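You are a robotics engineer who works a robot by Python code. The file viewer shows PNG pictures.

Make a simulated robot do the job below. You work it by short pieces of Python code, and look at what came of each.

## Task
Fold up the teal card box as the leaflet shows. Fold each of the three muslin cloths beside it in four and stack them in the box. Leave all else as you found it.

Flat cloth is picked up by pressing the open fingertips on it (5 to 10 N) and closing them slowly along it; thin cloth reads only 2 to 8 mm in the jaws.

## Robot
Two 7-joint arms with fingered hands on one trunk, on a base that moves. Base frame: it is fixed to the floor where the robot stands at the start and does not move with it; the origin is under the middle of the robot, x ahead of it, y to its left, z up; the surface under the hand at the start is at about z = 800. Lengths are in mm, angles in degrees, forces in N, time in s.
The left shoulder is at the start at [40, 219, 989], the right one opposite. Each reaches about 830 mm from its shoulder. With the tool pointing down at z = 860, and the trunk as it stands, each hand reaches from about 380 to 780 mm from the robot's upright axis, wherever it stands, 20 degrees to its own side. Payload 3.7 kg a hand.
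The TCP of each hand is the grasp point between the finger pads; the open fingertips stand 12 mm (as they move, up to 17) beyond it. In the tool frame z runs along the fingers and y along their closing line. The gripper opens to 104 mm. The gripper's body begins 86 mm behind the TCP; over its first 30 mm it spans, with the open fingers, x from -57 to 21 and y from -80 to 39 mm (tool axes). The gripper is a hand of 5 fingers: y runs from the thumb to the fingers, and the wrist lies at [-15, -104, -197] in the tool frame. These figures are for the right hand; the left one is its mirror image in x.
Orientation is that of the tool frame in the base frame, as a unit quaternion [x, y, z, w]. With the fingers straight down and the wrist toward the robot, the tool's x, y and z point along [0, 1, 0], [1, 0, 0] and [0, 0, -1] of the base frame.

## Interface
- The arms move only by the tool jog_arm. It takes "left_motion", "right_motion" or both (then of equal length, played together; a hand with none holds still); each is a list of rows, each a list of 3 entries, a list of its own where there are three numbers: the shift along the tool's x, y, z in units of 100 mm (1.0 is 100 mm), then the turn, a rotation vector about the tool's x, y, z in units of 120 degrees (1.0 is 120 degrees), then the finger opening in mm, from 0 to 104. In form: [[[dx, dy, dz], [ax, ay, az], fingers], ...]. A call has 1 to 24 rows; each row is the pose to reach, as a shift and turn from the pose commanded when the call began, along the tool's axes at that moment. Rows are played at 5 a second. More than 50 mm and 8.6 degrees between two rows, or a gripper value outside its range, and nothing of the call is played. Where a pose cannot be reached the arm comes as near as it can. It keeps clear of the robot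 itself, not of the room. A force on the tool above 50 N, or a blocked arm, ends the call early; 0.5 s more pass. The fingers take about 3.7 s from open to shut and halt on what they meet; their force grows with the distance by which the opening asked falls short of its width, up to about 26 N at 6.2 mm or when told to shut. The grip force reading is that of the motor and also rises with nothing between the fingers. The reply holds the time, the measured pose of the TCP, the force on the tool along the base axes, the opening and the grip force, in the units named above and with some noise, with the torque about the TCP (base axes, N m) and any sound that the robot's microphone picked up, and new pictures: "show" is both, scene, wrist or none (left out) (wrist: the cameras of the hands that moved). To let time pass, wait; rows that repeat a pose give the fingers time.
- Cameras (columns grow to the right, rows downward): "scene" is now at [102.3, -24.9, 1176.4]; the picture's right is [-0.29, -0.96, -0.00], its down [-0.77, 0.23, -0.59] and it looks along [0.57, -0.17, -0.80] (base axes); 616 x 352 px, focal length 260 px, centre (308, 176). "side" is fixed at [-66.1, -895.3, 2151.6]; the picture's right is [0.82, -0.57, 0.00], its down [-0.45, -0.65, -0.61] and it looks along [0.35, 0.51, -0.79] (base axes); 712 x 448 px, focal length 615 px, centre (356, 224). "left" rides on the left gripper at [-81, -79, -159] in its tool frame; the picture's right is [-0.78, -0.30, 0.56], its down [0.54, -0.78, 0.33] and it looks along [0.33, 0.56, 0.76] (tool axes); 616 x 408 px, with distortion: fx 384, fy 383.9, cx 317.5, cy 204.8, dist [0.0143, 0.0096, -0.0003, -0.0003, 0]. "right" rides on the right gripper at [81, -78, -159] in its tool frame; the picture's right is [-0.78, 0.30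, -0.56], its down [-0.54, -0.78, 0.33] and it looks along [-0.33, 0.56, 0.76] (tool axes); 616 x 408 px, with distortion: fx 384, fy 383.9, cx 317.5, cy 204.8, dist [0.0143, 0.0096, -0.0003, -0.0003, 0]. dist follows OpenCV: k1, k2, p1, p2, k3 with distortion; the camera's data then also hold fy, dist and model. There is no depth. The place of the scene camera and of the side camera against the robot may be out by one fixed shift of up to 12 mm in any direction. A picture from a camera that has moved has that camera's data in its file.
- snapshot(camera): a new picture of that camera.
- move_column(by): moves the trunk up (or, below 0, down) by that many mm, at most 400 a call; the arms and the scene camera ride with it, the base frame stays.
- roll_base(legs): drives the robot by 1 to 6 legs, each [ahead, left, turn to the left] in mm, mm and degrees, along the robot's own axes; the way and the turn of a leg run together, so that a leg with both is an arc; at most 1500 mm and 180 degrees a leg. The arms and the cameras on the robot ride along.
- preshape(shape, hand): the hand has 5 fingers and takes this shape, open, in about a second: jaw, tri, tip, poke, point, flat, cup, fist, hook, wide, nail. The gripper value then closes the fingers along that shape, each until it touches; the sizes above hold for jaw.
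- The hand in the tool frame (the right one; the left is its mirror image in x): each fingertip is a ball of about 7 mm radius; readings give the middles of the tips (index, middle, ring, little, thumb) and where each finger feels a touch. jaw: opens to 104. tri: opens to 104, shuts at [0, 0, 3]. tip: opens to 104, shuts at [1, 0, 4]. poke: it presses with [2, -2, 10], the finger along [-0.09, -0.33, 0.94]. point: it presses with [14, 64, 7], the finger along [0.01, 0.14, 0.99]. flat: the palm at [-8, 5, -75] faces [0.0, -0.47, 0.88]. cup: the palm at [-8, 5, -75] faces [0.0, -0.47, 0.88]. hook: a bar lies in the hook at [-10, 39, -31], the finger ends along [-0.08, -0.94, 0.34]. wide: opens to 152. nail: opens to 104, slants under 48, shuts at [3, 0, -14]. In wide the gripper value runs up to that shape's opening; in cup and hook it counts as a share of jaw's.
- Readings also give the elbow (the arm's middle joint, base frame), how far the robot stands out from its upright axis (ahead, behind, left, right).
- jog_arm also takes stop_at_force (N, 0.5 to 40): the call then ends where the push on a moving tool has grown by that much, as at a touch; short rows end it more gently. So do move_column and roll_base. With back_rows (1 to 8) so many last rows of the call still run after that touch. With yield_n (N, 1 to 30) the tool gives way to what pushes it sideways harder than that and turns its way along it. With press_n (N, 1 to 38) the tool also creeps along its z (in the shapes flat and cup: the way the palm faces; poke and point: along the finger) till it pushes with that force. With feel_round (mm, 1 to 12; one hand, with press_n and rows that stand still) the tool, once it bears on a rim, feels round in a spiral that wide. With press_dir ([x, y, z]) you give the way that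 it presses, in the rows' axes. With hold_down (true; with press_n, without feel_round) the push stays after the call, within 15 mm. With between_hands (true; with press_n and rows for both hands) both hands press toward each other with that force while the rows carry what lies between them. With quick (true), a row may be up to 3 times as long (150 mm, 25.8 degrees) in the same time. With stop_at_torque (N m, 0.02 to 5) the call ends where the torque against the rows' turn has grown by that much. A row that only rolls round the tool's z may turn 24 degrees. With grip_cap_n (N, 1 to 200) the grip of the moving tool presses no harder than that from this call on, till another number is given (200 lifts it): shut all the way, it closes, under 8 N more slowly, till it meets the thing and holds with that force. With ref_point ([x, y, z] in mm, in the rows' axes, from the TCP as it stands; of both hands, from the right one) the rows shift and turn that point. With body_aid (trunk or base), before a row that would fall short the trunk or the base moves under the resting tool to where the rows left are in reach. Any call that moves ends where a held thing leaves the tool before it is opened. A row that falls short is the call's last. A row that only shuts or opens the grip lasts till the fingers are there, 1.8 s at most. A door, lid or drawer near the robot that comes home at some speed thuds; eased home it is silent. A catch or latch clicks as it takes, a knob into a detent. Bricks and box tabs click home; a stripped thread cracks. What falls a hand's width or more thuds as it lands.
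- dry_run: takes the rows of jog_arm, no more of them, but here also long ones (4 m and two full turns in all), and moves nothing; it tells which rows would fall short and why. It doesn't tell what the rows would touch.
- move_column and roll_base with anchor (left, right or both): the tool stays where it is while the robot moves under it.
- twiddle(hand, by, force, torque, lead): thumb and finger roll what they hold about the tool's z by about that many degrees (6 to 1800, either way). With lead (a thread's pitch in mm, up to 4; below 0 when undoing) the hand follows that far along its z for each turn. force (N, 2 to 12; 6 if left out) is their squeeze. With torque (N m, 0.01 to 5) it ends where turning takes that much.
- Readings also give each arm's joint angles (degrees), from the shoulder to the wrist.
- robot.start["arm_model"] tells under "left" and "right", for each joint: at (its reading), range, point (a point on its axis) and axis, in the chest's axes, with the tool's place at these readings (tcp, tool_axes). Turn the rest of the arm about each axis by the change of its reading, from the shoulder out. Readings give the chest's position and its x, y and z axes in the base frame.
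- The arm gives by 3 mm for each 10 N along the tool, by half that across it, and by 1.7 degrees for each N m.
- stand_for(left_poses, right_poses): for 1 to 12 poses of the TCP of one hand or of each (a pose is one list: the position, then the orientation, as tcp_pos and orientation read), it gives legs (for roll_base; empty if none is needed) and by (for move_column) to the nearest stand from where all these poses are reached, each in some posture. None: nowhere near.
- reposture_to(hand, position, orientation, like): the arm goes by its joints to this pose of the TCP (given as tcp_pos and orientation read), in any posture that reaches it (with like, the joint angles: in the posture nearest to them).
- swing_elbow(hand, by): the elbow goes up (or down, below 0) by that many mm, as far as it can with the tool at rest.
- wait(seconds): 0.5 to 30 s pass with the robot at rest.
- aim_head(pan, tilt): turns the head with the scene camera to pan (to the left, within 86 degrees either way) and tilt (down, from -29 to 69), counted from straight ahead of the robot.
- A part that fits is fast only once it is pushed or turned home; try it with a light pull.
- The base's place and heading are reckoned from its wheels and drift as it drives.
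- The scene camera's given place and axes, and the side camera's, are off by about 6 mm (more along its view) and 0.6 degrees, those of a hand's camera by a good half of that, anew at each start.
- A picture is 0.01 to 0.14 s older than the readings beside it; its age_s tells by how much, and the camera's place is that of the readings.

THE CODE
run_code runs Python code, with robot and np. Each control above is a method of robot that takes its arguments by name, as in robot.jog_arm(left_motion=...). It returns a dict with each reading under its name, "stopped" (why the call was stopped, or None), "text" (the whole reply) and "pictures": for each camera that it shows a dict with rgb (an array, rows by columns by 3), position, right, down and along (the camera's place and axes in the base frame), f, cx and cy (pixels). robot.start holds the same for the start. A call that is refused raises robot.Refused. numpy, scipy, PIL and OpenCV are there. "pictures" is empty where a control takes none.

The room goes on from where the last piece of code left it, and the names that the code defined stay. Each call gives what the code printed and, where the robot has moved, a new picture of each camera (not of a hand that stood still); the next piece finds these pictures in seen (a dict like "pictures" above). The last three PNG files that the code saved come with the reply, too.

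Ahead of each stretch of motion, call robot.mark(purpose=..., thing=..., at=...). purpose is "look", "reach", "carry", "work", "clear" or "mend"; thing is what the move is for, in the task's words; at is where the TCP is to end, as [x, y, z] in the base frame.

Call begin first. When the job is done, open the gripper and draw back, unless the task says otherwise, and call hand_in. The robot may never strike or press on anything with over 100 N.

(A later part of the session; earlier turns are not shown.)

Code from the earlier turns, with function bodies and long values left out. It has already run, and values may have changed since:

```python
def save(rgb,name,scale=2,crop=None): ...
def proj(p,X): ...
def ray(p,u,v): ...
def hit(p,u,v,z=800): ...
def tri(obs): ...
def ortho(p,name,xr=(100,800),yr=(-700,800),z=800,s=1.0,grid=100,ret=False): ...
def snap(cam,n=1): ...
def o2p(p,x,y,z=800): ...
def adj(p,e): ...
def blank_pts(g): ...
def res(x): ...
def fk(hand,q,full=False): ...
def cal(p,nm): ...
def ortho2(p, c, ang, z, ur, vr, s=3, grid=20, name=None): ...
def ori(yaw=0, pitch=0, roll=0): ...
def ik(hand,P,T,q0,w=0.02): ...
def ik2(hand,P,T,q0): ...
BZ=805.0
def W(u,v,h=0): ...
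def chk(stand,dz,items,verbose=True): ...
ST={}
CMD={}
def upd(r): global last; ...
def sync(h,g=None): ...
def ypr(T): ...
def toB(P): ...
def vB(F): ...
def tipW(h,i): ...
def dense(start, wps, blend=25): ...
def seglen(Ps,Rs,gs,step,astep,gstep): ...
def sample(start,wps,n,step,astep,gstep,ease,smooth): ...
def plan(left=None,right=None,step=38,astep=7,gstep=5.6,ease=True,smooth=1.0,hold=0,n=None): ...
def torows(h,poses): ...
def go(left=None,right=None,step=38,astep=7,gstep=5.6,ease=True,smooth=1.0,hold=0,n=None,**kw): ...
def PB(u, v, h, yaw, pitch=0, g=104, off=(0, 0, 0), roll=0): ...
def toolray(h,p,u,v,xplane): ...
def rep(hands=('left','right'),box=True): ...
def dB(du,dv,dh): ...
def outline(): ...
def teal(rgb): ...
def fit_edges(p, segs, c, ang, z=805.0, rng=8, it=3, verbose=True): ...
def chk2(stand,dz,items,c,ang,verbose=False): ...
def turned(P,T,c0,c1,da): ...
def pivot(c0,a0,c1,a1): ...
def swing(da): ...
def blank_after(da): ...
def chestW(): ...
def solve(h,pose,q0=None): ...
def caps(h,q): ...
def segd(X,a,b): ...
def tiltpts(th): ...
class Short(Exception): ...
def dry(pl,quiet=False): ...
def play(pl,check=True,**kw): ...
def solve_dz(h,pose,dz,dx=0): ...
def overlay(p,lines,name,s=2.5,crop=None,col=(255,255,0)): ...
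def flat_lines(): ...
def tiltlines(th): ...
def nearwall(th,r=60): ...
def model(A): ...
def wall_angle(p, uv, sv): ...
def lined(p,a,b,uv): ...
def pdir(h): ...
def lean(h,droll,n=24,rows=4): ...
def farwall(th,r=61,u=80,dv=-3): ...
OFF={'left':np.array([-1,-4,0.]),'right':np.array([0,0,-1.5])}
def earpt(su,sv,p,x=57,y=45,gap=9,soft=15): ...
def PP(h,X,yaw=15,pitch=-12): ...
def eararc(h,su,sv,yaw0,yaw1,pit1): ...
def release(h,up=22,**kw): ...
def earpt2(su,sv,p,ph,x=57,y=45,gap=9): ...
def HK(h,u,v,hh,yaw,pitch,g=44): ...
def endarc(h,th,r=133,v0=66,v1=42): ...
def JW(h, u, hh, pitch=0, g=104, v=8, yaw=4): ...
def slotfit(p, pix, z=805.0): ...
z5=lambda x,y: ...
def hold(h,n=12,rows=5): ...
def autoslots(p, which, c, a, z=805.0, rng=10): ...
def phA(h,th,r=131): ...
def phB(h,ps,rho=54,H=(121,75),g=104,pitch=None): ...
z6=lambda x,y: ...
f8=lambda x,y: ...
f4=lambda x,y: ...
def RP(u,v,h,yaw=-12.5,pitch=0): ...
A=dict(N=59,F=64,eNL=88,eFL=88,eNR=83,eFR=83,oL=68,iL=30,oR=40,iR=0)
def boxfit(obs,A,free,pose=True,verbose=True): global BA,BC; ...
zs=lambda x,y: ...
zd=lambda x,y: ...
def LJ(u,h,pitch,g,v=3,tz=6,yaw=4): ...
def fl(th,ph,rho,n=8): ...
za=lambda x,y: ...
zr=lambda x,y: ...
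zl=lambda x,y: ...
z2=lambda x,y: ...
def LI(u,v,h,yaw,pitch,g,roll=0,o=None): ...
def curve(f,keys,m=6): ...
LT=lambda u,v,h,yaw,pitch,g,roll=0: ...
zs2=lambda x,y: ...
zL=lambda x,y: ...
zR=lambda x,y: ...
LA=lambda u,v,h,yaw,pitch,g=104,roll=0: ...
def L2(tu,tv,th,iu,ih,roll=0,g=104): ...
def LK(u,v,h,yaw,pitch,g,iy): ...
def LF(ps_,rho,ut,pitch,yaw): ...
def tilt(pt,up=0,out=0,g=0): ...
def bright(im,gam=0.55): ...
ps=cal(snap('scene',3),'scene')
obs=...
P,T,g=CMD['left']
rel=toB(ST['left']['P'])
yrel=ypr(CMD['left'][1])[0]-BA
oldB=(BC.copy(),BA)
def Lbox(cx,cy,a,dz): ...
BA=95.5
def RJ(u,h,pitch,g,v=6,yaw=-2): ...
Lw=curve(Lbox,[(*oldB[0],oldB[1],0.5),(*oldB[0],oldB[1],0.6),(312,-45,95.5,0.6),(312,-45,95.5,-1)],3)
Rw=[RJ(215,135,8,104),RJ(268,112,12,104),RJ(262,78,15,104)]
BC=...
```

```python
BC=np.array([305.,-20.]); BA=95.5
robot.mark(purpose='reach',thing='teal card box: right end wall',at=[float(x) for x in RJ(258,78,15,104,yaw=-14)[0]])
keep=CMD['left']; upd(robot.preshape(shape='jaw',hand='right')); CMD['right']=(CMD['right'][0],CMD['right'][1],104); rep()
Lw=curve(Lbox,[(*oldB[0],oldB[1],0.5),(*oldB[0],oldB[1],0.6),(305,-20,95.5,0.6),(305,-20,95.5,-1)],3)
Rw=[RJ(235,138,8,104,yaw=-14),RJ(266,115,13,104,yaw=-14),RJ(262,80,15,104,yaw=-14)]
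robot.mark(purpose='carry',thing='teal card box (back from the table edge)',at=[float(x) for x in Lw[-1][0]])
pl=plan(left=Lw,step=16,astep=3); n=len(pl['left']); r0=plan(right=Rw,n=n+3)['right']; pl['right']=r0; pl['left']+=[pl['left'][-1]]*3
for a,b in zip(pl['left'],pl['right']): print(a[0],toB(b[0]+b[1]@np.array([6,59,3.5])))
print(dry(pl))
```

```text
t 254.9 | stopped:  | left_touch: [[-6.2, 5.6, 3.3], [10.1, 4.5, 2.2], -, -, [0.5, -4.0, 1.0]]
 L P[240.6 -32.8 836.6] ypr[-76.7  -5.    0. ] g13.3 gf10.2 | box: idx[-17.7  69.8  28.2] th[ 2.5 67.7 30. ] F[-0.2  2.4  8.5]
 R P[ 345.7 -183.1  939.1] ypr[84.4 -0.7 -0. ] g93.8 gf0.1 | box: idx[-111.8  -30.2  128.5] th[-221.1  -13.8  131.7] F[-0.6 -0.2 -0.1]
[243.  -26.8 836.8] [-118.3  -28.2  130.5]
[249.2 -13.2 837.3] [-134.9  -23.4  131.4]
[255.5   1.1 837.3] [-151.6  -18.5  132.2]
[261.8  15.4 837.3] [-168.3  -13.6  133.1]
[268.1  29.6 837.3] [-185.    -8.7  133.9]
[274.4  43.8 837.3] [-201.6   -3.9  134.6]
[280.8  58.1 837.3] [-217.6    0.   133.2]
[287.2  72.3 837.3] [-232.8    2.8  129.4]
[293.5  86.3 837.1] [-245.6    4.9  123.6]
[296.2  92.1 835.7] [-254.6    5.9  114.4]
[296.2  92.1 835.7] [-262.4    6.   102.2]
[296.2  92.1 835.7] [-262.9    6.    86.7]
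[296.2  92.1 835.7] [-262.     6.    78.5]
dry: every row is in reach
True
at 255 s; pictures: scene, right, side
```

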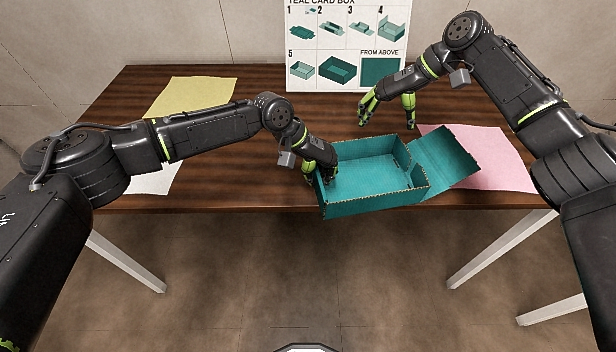

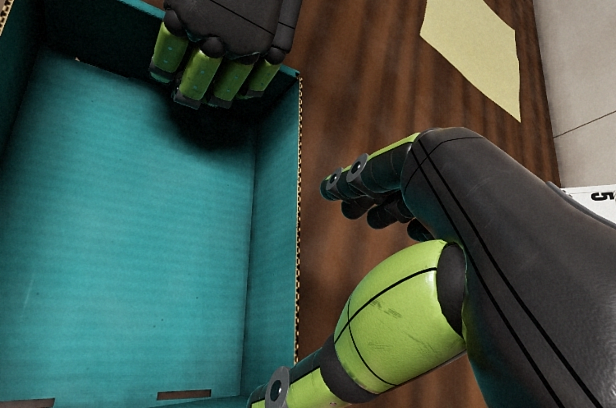

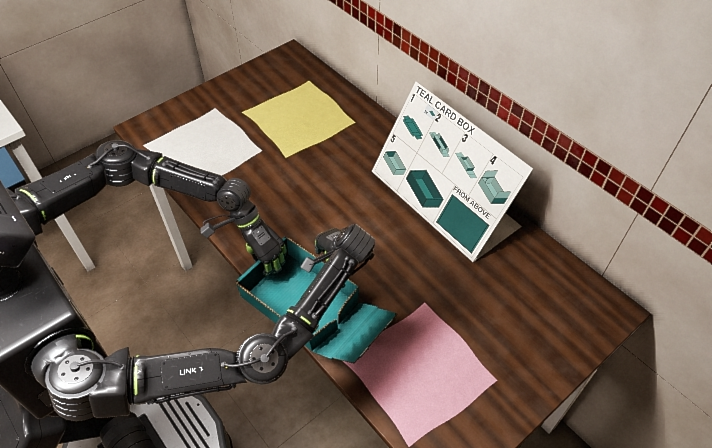

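```python
pl['left']=[Lbox(*oldB[0],oldB[1],0.5)]+pl['left'][:-1]
play(pl); rep()
ps=cal(snap('scene',3),'scene')
S=autoslots(ps,[(-1,1),(-1,-1)],BC,BA,rng=12); slotfit(ps,S)
overlay(ps,list(model(A).values())+[[tipW('right',i)] for i in(0,1,4)],'a.png',5,(190,60,470,240))
```

```text
t 260.8 | stopped:  | left_touch: [[-6.0, 7.1, 4.5], [10.2, 5.6, 3.1], [26.8, 4.8, 0.0], -, [0.3, -2.9, 2.4]]
 L P[297.   92.5 836.9] ypr[-87.7  -4.9  -0.4] g11.4 gf10.6 | box: idx[102.3   3.6  28.3] th[122.1  -2.2  30.3] F[-1.6  0.6  3.9]
 R P[ 322.4 -338.5  872.8] ypr[81.5 14.5  0.2] g95.9 gf0.0 | box: idx[-262.7    5.5   79.4] th[-374.    26.2   52. ] F[-0.6 -0.3 -0.4]
slotfit [315.1 -16.9] 85.75 res 3.2
at 261 s; pictures: scene, right, left, side, a.png
```

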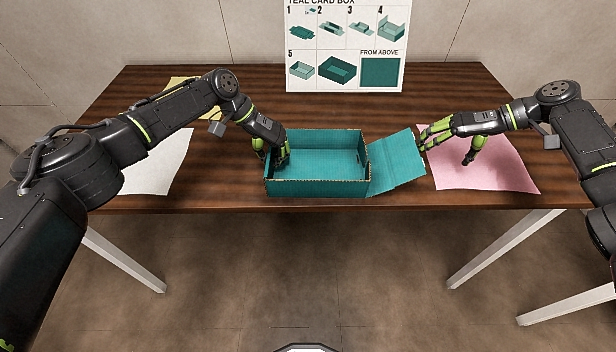

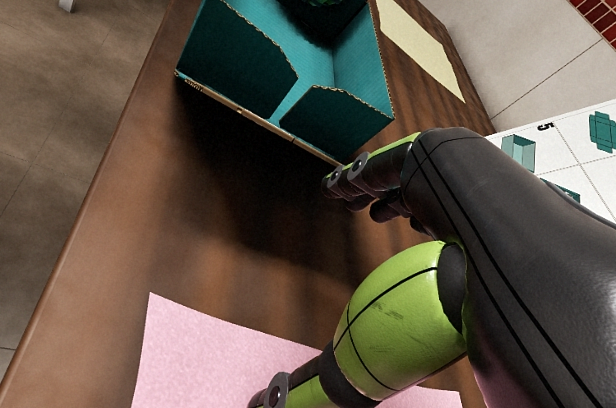

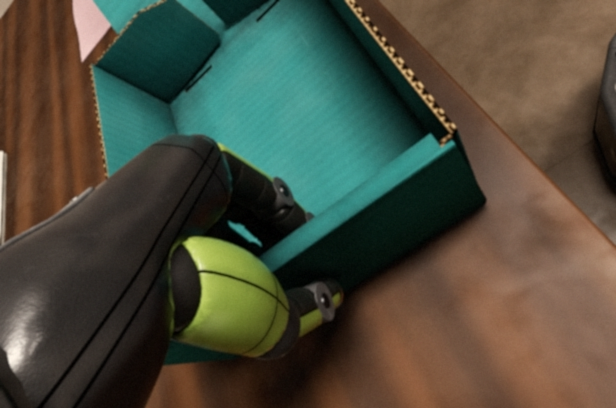

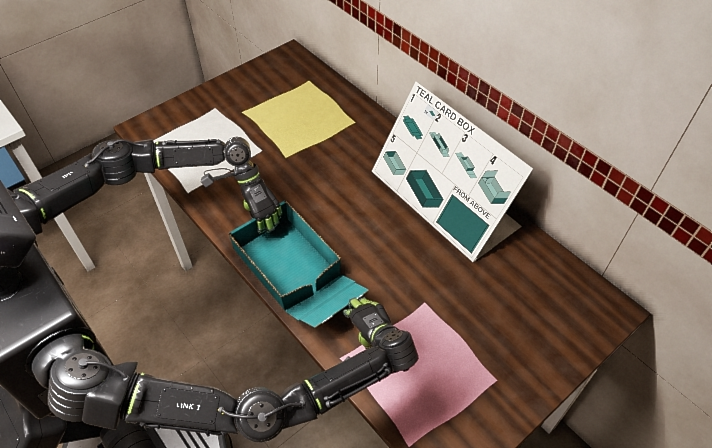

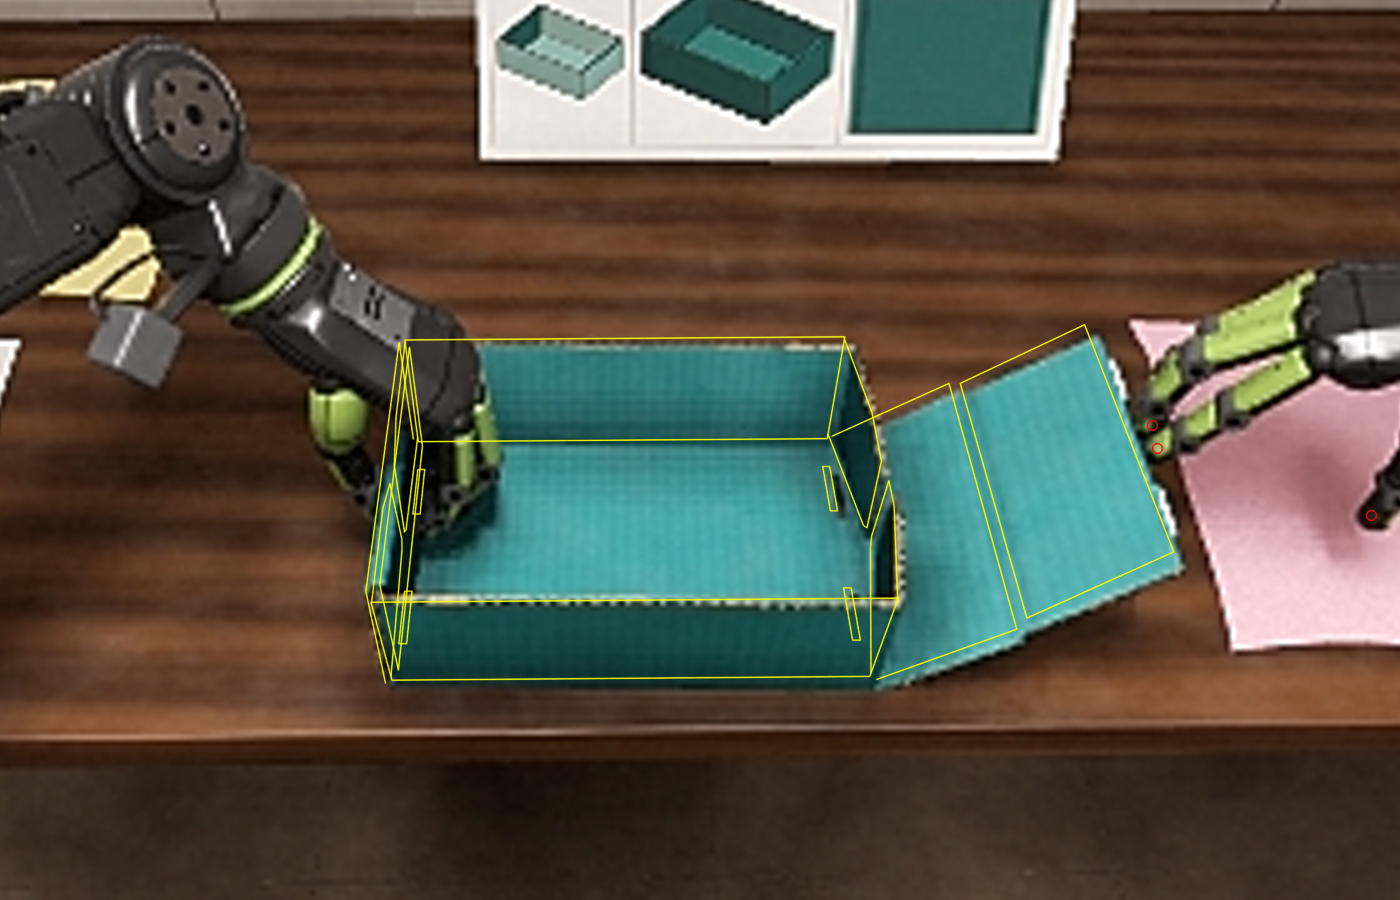

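```python
zs3=lambda x,y:(190+x/5,60+y/5)
obs=[(ps,zs3(838,495),'s-1-1','c'),(ps,zs3(851,347),'F',2),(ps,zs3(899,603),'N',2),(ps,zs3(834,446),'F',3),(ps,zs3(1096,335),'iR',2),(ps,zs3(1184,568),'iR',1),(ps,zs3(376,600),'N',1),(ps,zs3(878,689),'oR',0),(ps,zs3(1026,639),'oR',1)]
boxfit(obs,A,['N','F','oR'])
pd=cal(snap('side',3),'side'); pr0=snap('right',2); pl0=snap('left',2)
L=list(model(A).values())+[[tipW('right',i)] for i in(0,1,4)]
overlay(ps,L,'a.png',5,(190,60,470,240)); overlay(pr0,L,'b.png',2); overlay(pd,L,'c.png',5,(200,170,450,390))
print(toB(tipW('right',0)),ST['right']['tips'])
```

```text
BC [300.9 -23. ] BA 94.8 {'N': 86.0, 'F': 89.4, 'oR': 32.8} res [1.  1.2 1.6 0.6 0.7 0.7 1.1 1.3 1.7]
[-260.1   -2.1   79.4] [[  6.   57.3   2.9]
 [-10.4  59.1   3. ]
 [-27.6  60.1  -0.1]
 [-43.1  55.6 -18.3]
 [ -0.7 -59.    1.1]]
at 263 s; pictures: a.png, b.png, c.png
```

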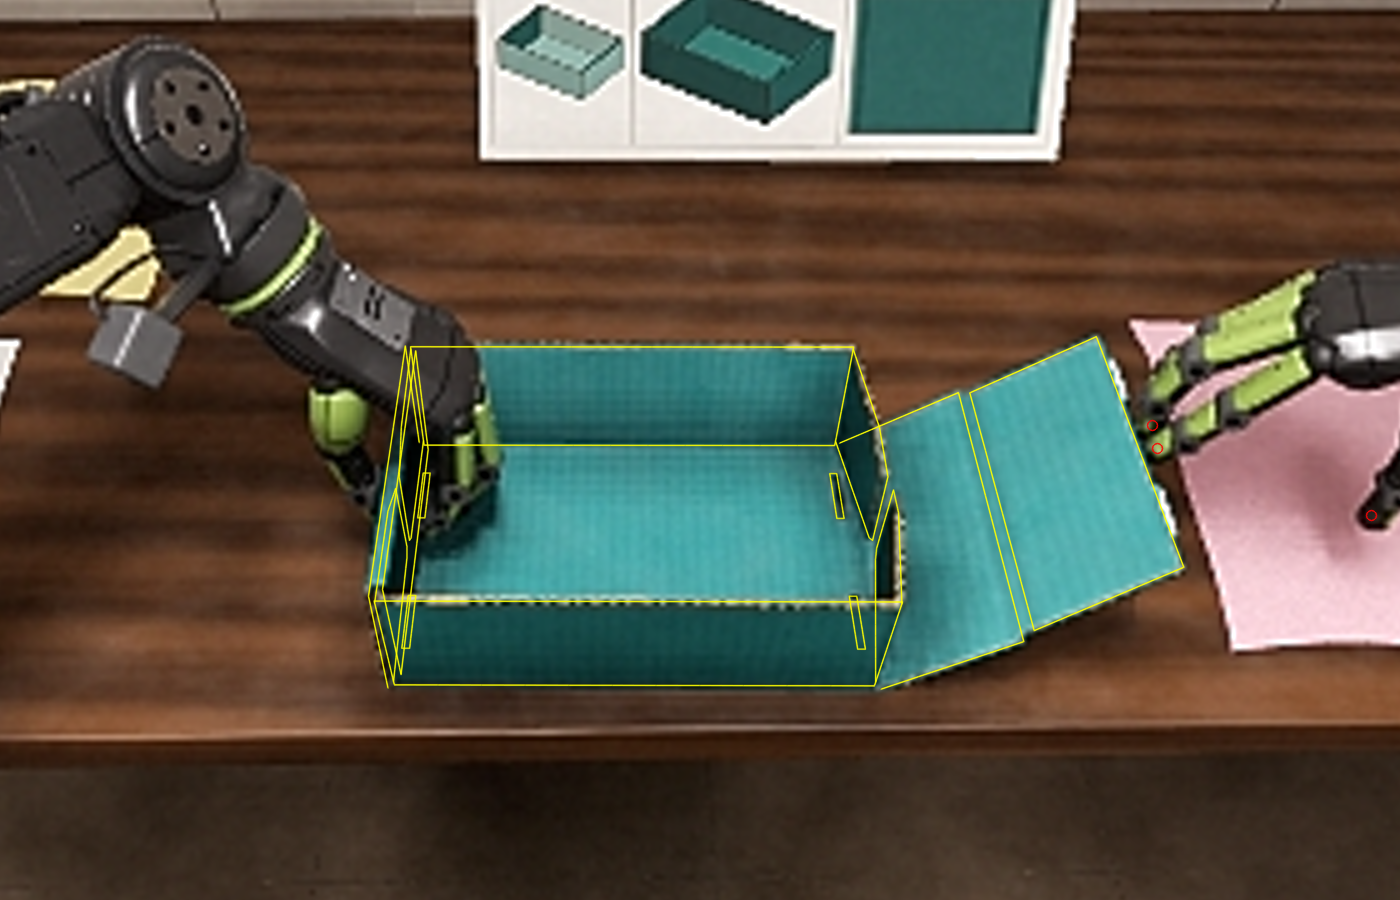

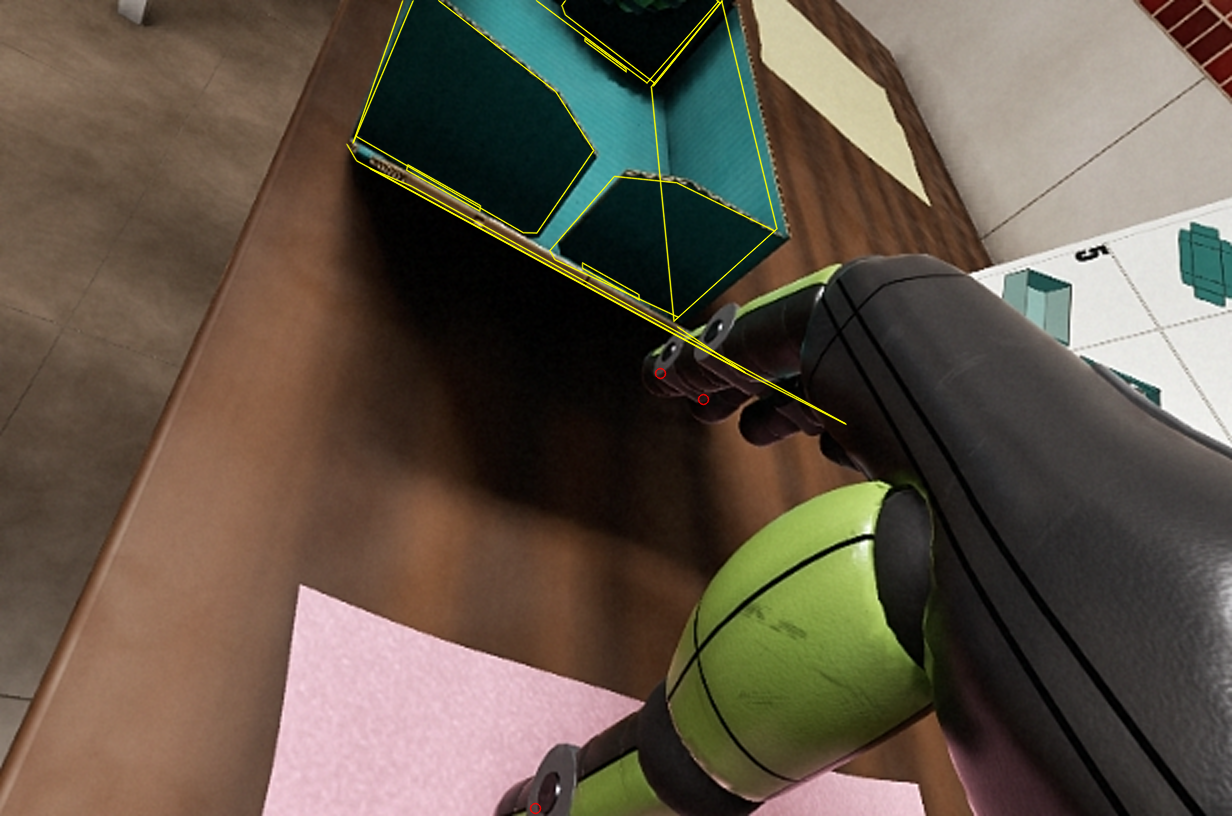

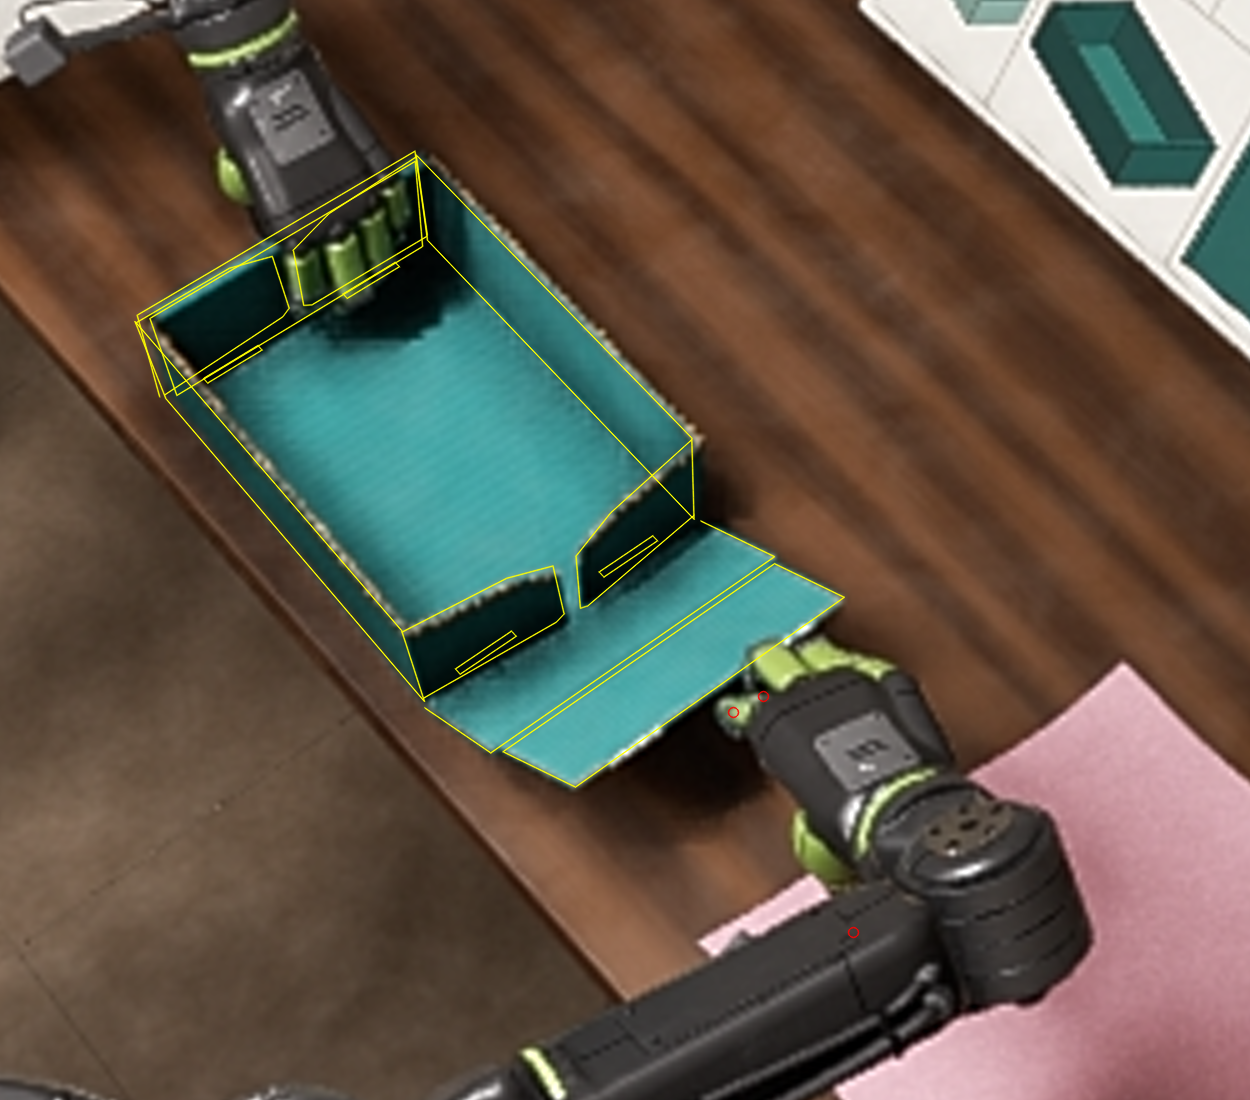

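```python
K=[(252,66,16,104,-14),(222,84,18,98,-13),(189,102,20,90,-10),(156,108,22,82,-6),(*fl(88,25,36,9),24,72,-3),(*fl(90,50,36,9),26,62,-1),(*fl(90,75,36,9),28,54,0)]
Rw=[RJ(k[0],k[1],k[2],k[3],5,k[4]) for k in K]
robot.mark(purpose='work',thing='teal card box: right end wall',at=[float(x) for x in Rw[-1][0]])
go(right=Rw,step=13,gstep=4,smooth=0.6,hold=1); rep(); print(ST['right']['tips'])
ps=cal(snap('scene',2),'scene'); A.update(oR=90,iR=75,eNR=90,eFR=90)
overlay(ps,list(model(A).values())+[[tipW('right',i)] for i in(0,1,4)],'a.png',5,(190,60,470,240))
```

```text
t 267.9 | stopped:  | left_touch: [[-6.0, 4.5, 3.9], [11.1, 5.4, 2.8], [27.2, 4.4, 0.9], -, [0.3, -3.6, 1.7]] / right_touch: [-, [-9.7, 32.9, 11.8], -, -, -]
 L P[297.2  95.  837.1] ypr[-87.7  -5.1  -0.4] g8.3 gf10.0 | box: idx[108.4  -0.   27.3] th[127.9  -6.6  29.5] F[2.5 0.8 4.9]
 R P[ 312.4 -140.1  888.7] ypr[94.9 27.8 -0.1] g53.6 gf0.1 | box: idx[-85.7   3.6  96. ] th[-147.5   -1.4   65.3] F[-3.2  0.1  2.2]
[[  5.2  34.    4. ]
 [-10.2  33.6   3.8]
 [-26.8  34.3   0.6]
 [-42.9  36.9 -12.6]
 [  0.3 -35.    2.4]]
at 268 s; pictures: scene, right, left, side, a.png
```

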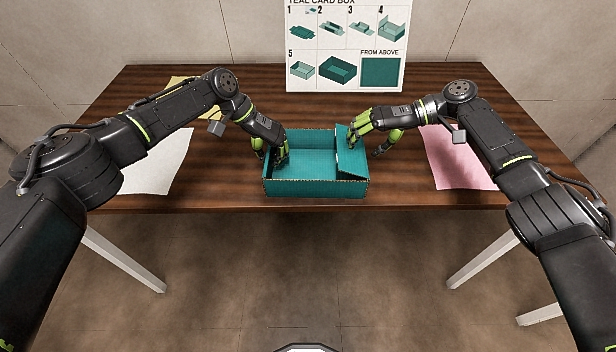

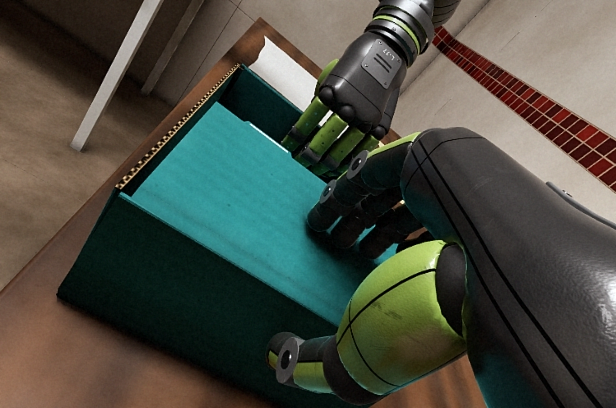

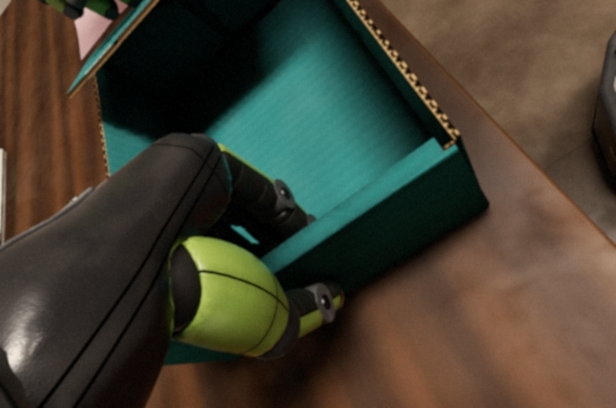

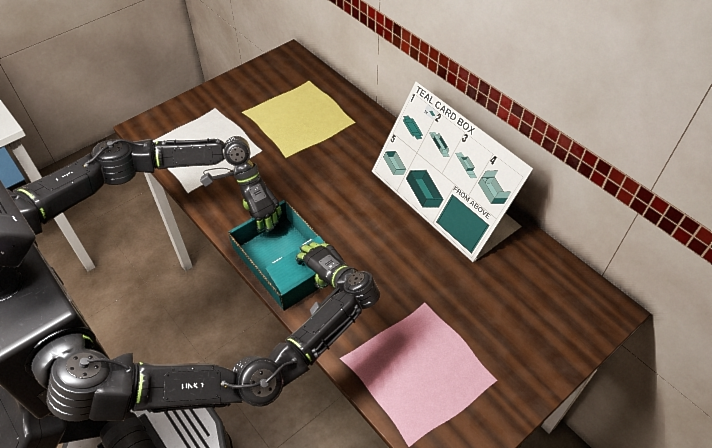

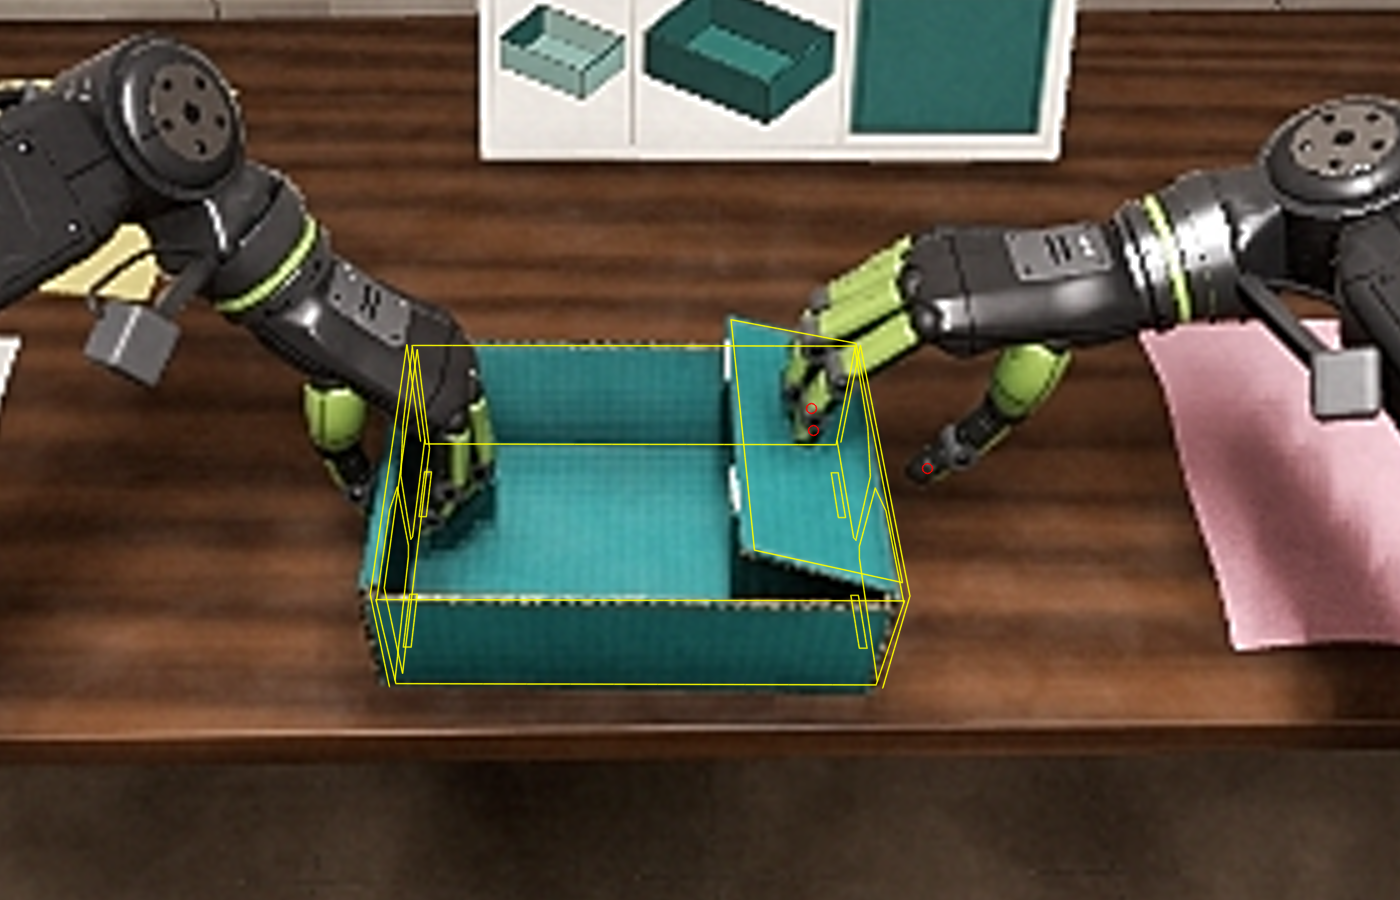

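```python
K=[(*fl(90,75,36,9),28,54),(*fl(90,95,37,9),22,45),(*fl(90,120,44,9),12,45),(*fl(90,140,52,9),4,42),(*fl(90,157,58,9),0,32)]
Rw=curve(lambda u,h,p,g:RJ(u-1.5,h,p,g,5,0),K,3)
print([k[:2] for k in K])
robot.mark(purpose='work',thing='teal card box: right inner wall',at=[float(x) for x in Rw[-1][0]])
go(right=Rw,step=9,gstep=3.5,astep=4,smooth=0,grip_cap_n=200); rep(); print(ST['right']['tips'])
pl0=snap('left',3); save(bright(pl0['rgb']),'a.png',3,(60,0,460,200))
```

```text
[(np.float64(87.40347308546392), np.float64(95.77093810203979)), (np.float64(81.43273046501575), np.float64(82.79453104685632)), (np.float64(75.69872981077808), np.float64(61.79422863405995)), (np.float64(77.5424885835137), np.float64(41.002898304946015)), (np.float64(86.67350263882517), np.float64(24.323506262665106))]
t 270.6 | stopped:  | left_touch: [[-6.3, 4.5, 4.3], [11.2, 4.3, 3.1], [26.7, 3.6, 1.7], -, [-0.3, -4.6, 1.2]] / right_touch: [[6.9, 18.1, 5.6], -, -, -, [-0.2, -15.4, 1.3]]
 L P[297.2  96.1 836.8] ypr[-87.7  -5.1  -0.4] g8.8 gf9.7 | box: idx[109.5  -0.1  27. ] th[129.   -6.7  29.2] F[3.4 0.2 4.8]
 R P[ 310.4 -128.2  833.4] ypr[94.9 -0.3  0.1] g33.8 gf8.7 | box: idx[-83.2   5.2  24.7] th[-126.8   -1.1   26.4] F[-1.7 -0.2  3.9]
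[[  5.8  22.5   3.6]
 [-10.8  22.9   2.9]
 [-26.9  20.8  -0.1]
 [-42.2  21.9 -12.4]
 [ -0.4 -21.1   2.1]]
at 271 s; pictures: scene, right, side, a.png
```

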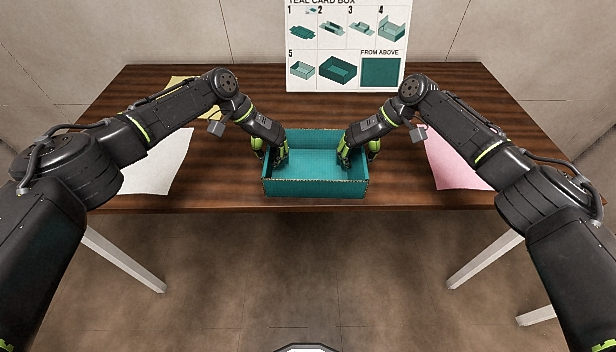

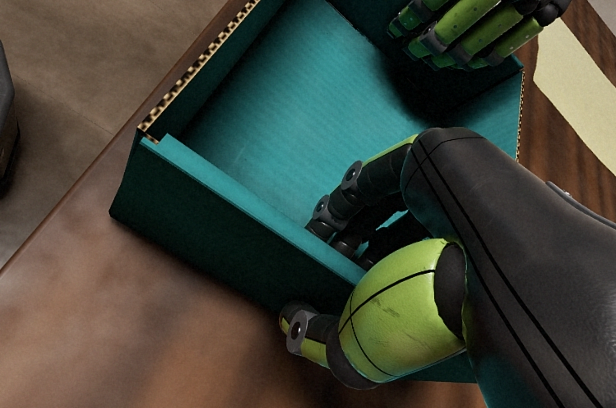

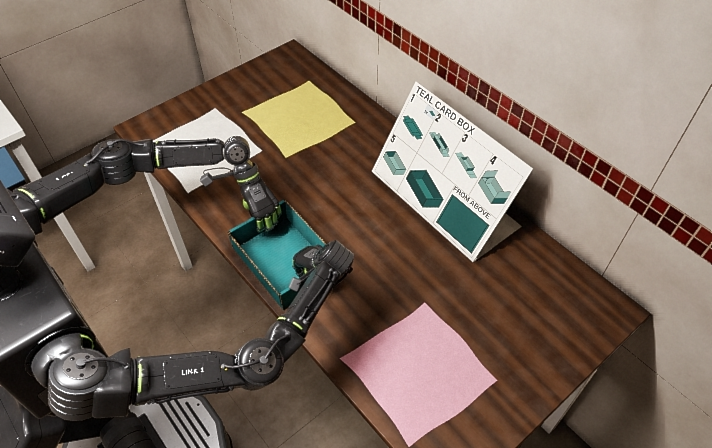

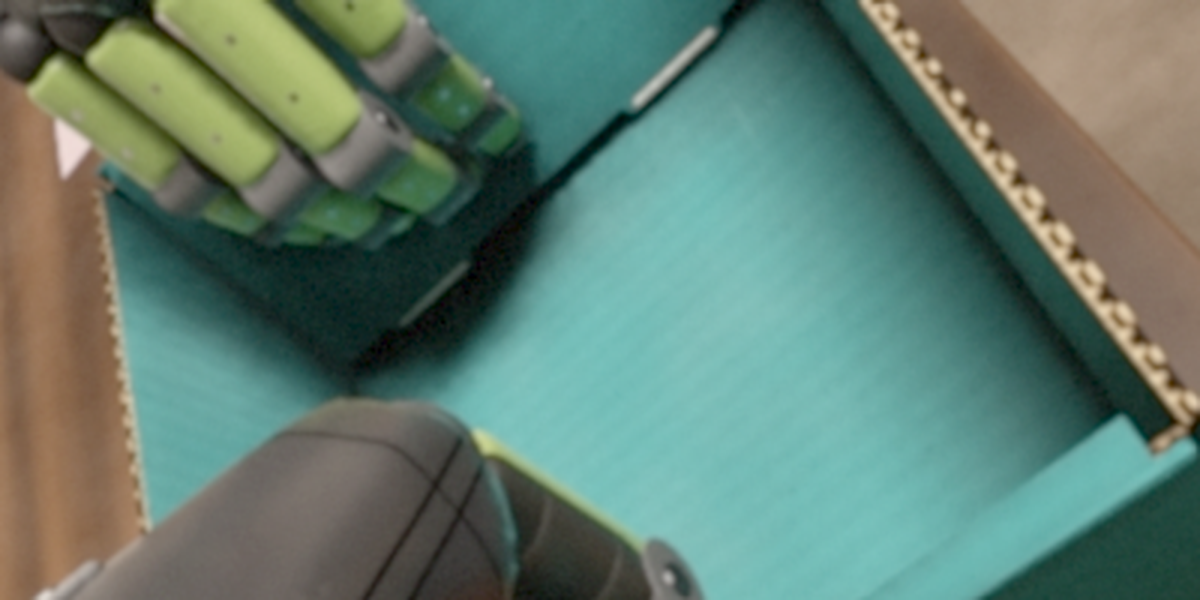

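```python
u0,v0,h0=toB(CMD['right'][0]); print(u0,v0,h0)
RT=lambda u,h,p,g:PB(u,v0,h,0,p,g)
pl={'right':[RT(u0-3,h0+1.5,1,27),RT(u0-6,h0+2,2.5,21),RT(u0-9,h0+2.5,4,15),RT(u0-11.5,h0+3,5.5,9),RT(u0-13,h0+3,7,4),RT(u0-13.5,h0+3,8,0),RT(u0-13.5,h0+3,8,0),RT(u0-13.5,h0+3,8,0)]}
play(pl); rep(); print(ST['right']['tips'])
pl0=snap('left',3); save(bright(pl0['rgb']),'a.png',3,(60,0,460,200))
```

```text
-108.17350263882517 -0.9999999999999893 26.32350626266509
t 273.2 | stopped:  | left_mean force: [-0.09, 0.6, 4.14] / left_touch: [[-6.3, 6.3, 3.6], [11.5, 4.6, 3.0], [27.9, 4.7, 0.3], -, [-0.1, -4.1, 1.0]] / right_mean force: [0.31, -1.9, -0.15] / right_touch: [[6.6, 7.3, 1.7], [-11.8, 7.3, 1.8], [-27.0, 6.6, -2.1], [-43.0, 8.3, -11.8], [0.2, -1.2, 0.4]]
 L P[297.3  94.2 836.7] ypr[-87.8  -5.1  -0.4] g9.2 gf10.5 | box: idx[106.4  -0.6  27.6] th[125.7  -6.3  30.5] F[1.1 0.1 4.2]
 R P[ 312.8 -145.2  834.9] ypr[94.8  7.3  0. ] g13.6 gf26.0 | box: idx[-109.9    4.8   28.3] th[-129.6   -1.1   28.7] F[-2.7 -0.4 -0.4]
[[  6.4  12.6   3.2]
 [-10.5  11.4   2.4]
 [-27.   12.8  -1.8]
 [-43.2  13.1 -11.7]
 [  0.5  -6.9   0.3]]
at 273 s; pictures: scene, right, side, a.png
```

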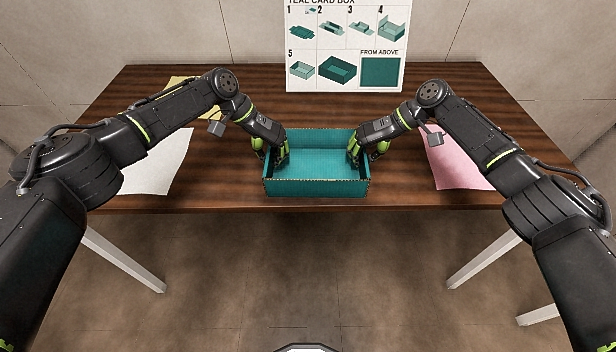

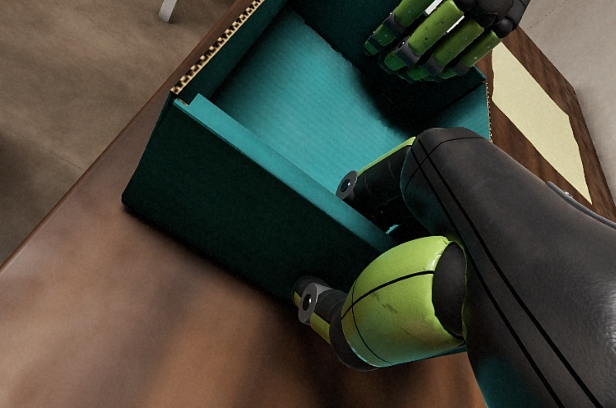

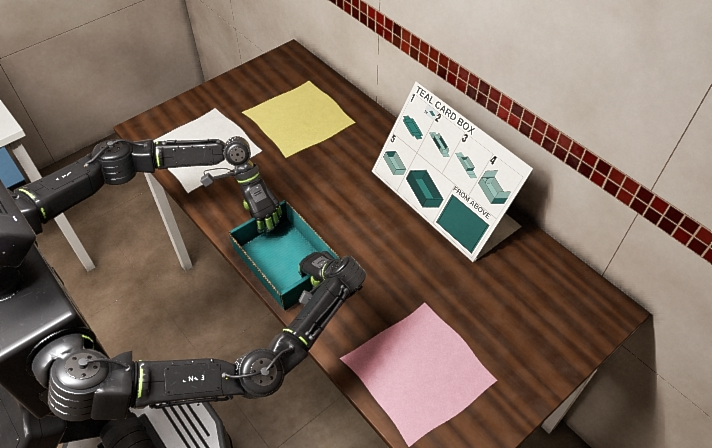

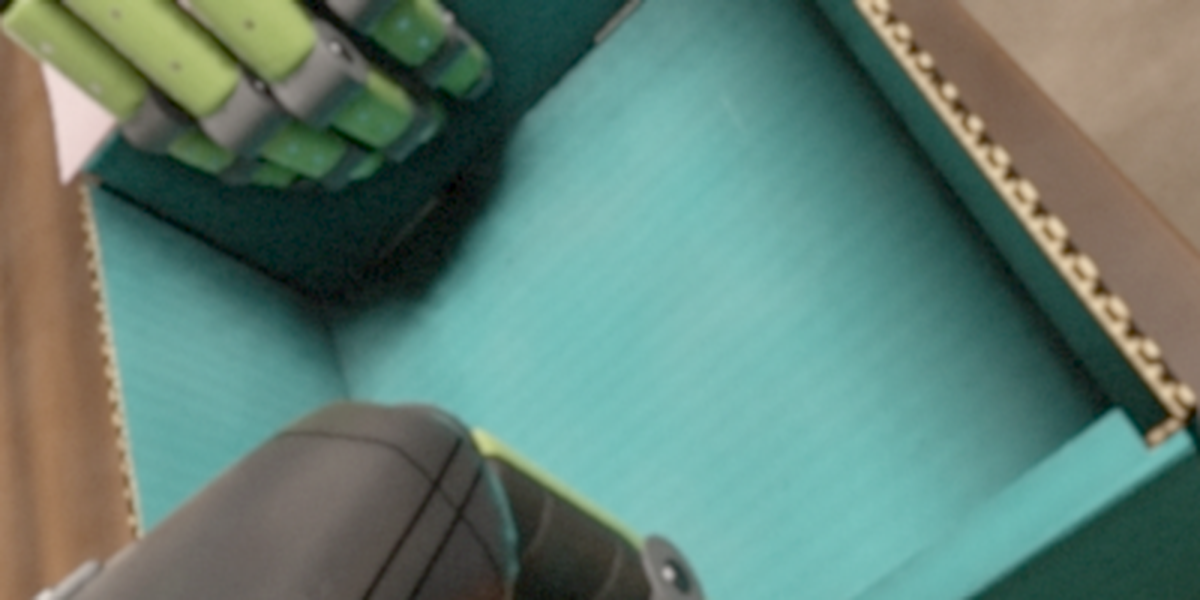

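```python
pl={'right':[RT(u0-13.5,h0+2,5,0),RT(u0-13.5,h0+0.5,2,0),RT(u0-13.5,h0-1,-1,0),RT(u0-13.5,h0-3,-3,0),RT(u0-13.5,h0-4.5,-4,0)]+[RT(u0-13.5,h0-5.5,-4,0)]*4}
play(pl,grip_cap_n=11); rep(); print(ST['right']['tips'])
pl0=snap('left',3); save(bright(pl0['rgb']),'a.png',3,(60,0,460,200))
```

```text
!! right off by 5.5 [0.1 1.7 5.2]
t 275.2 | stopped:  | left_mean force: [0.98, 0.13, 3.65] / left_touch: [[-6.2, 5.8, 4.0], [10.4, 5.9, 3.1], [28.0, 5.0, -1.0], -, [-0.6, -4.4, 1.0]] / right_mean force: [-1.18, -1.55, 6.92] / right_touch: [[5.9, 6.2, 2.7], [-10.4, 5.1, 3.0], -, -, [-0.3, -3.7, 1.5]]
 L P[297.1  94.4 836.7] ypr[-87.8  -5.   -0.2] g9.2 gf10.2 | box: idx[106.6  -0.4  27.5] th[125.9  -6.1  30.5] F[-0.1 -0.9  3.6]
 R P[ 312.2 -142.4  831. ] ypr[95.  -4.1 -0.3] g11.7 gf10.6 | box: idx[-108.6    5.    22.4] th[-129.    -1.4   24.8] F[-1.5  1.3  6.9]
[[  6.2  11.6   2.7]
 [-10.6  11.    2. ]
 [-26.6  11.   -1.1]
 [-43.1   8.5 -12.5]
 [ -0.1  -8.9   1.8]]
at 275 s; pictures: scene, right, side, a.png
```

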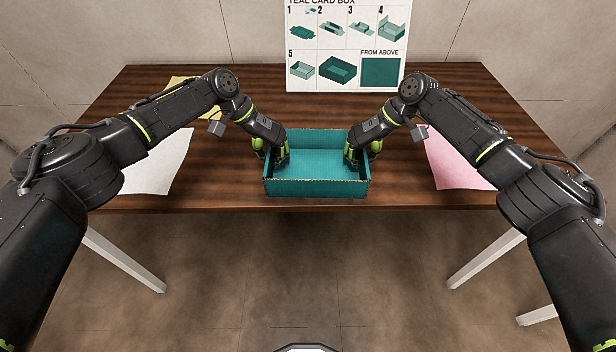

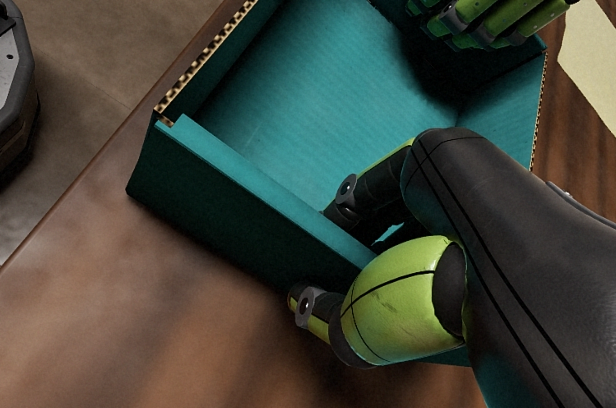

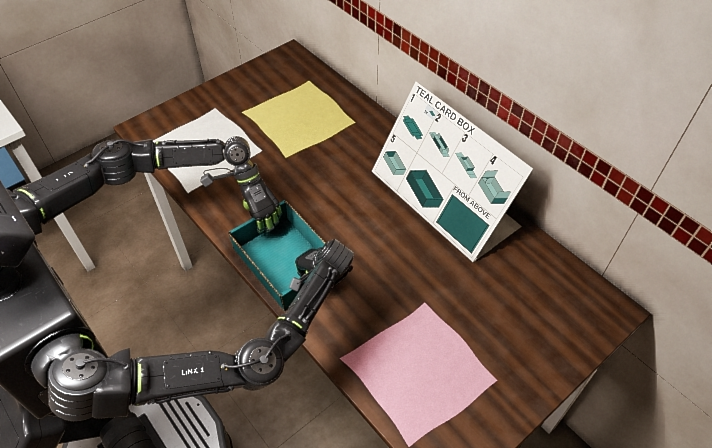

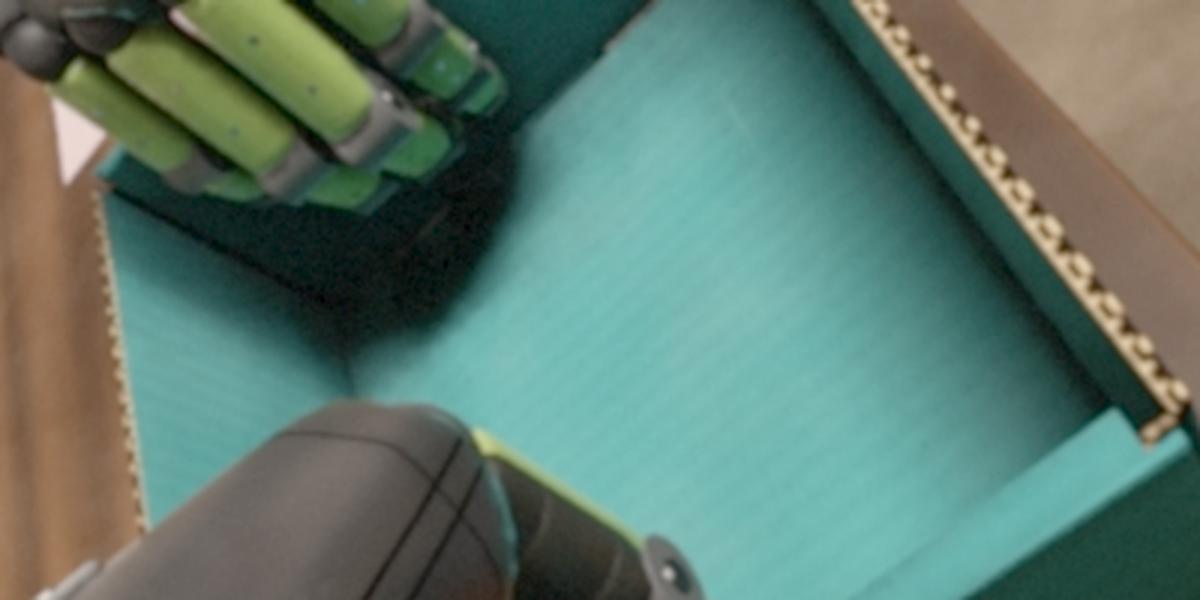

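```python
pl={'right':[RT(u0-13.5,h0-7,-5,0),RT(u0-13.5,h0-8.5,-6,0)]+[RT(u0-13.5,h0-10,-6.5,0)]*4}
play(pl,grip_cap_n=9); rep(); print(ST['right']['tips'])
pl0=snap('left',3); save(bright(pl0['rgb']),'a.png',3,(60,0,460,200))
```

```text
!! right off by 6.5 [0.4 2.6 6. ]
t 276.5 | stopped:  | left_mean force: [0.62, 0.28, 3.95] / left_touch: [[-6.2, 5.4, 4.8], [11.0, 5.9, 3.3], [27.6, 4.4, 0.3], -, [-0.6, -4.3, 2.1]] / right_mean force: [0.22, -1.02, 8.06] / right_touch: [[4.9, 6.2, 3.6], [-8.9, 5.0, 3.0], -, -, [0.4, -3.7, 0.5]] / heard: click, click
 L P[297.2  94.4 836.7] ypr[-87.8  -5.1  -0.4] g9.2 gf10.0 | box: idx[106.6  -0.5  27.6] th[125.9  -6.2  30.5] F[ 0.1 -0.7  3.8]
 R P[ 312.5 -141.5  827.3] ypr[95.2 -6.9 -0.1] g10.9 gf9.2 | box: idx[-107.9    4.6   18.2] th[-129.2   -1.3   21.2] F[-0.9 -0.3  7.5]
[[  6.2  11.6   2.7]
 [-11.3  11.4   3.5]
 [-26.8  11.7  -0.9]
 [-43.1   8.5 -12.5]
 [  0.4  -9.9   2.3]]
at 277 s; pictures: scene, right, side, a.png
```

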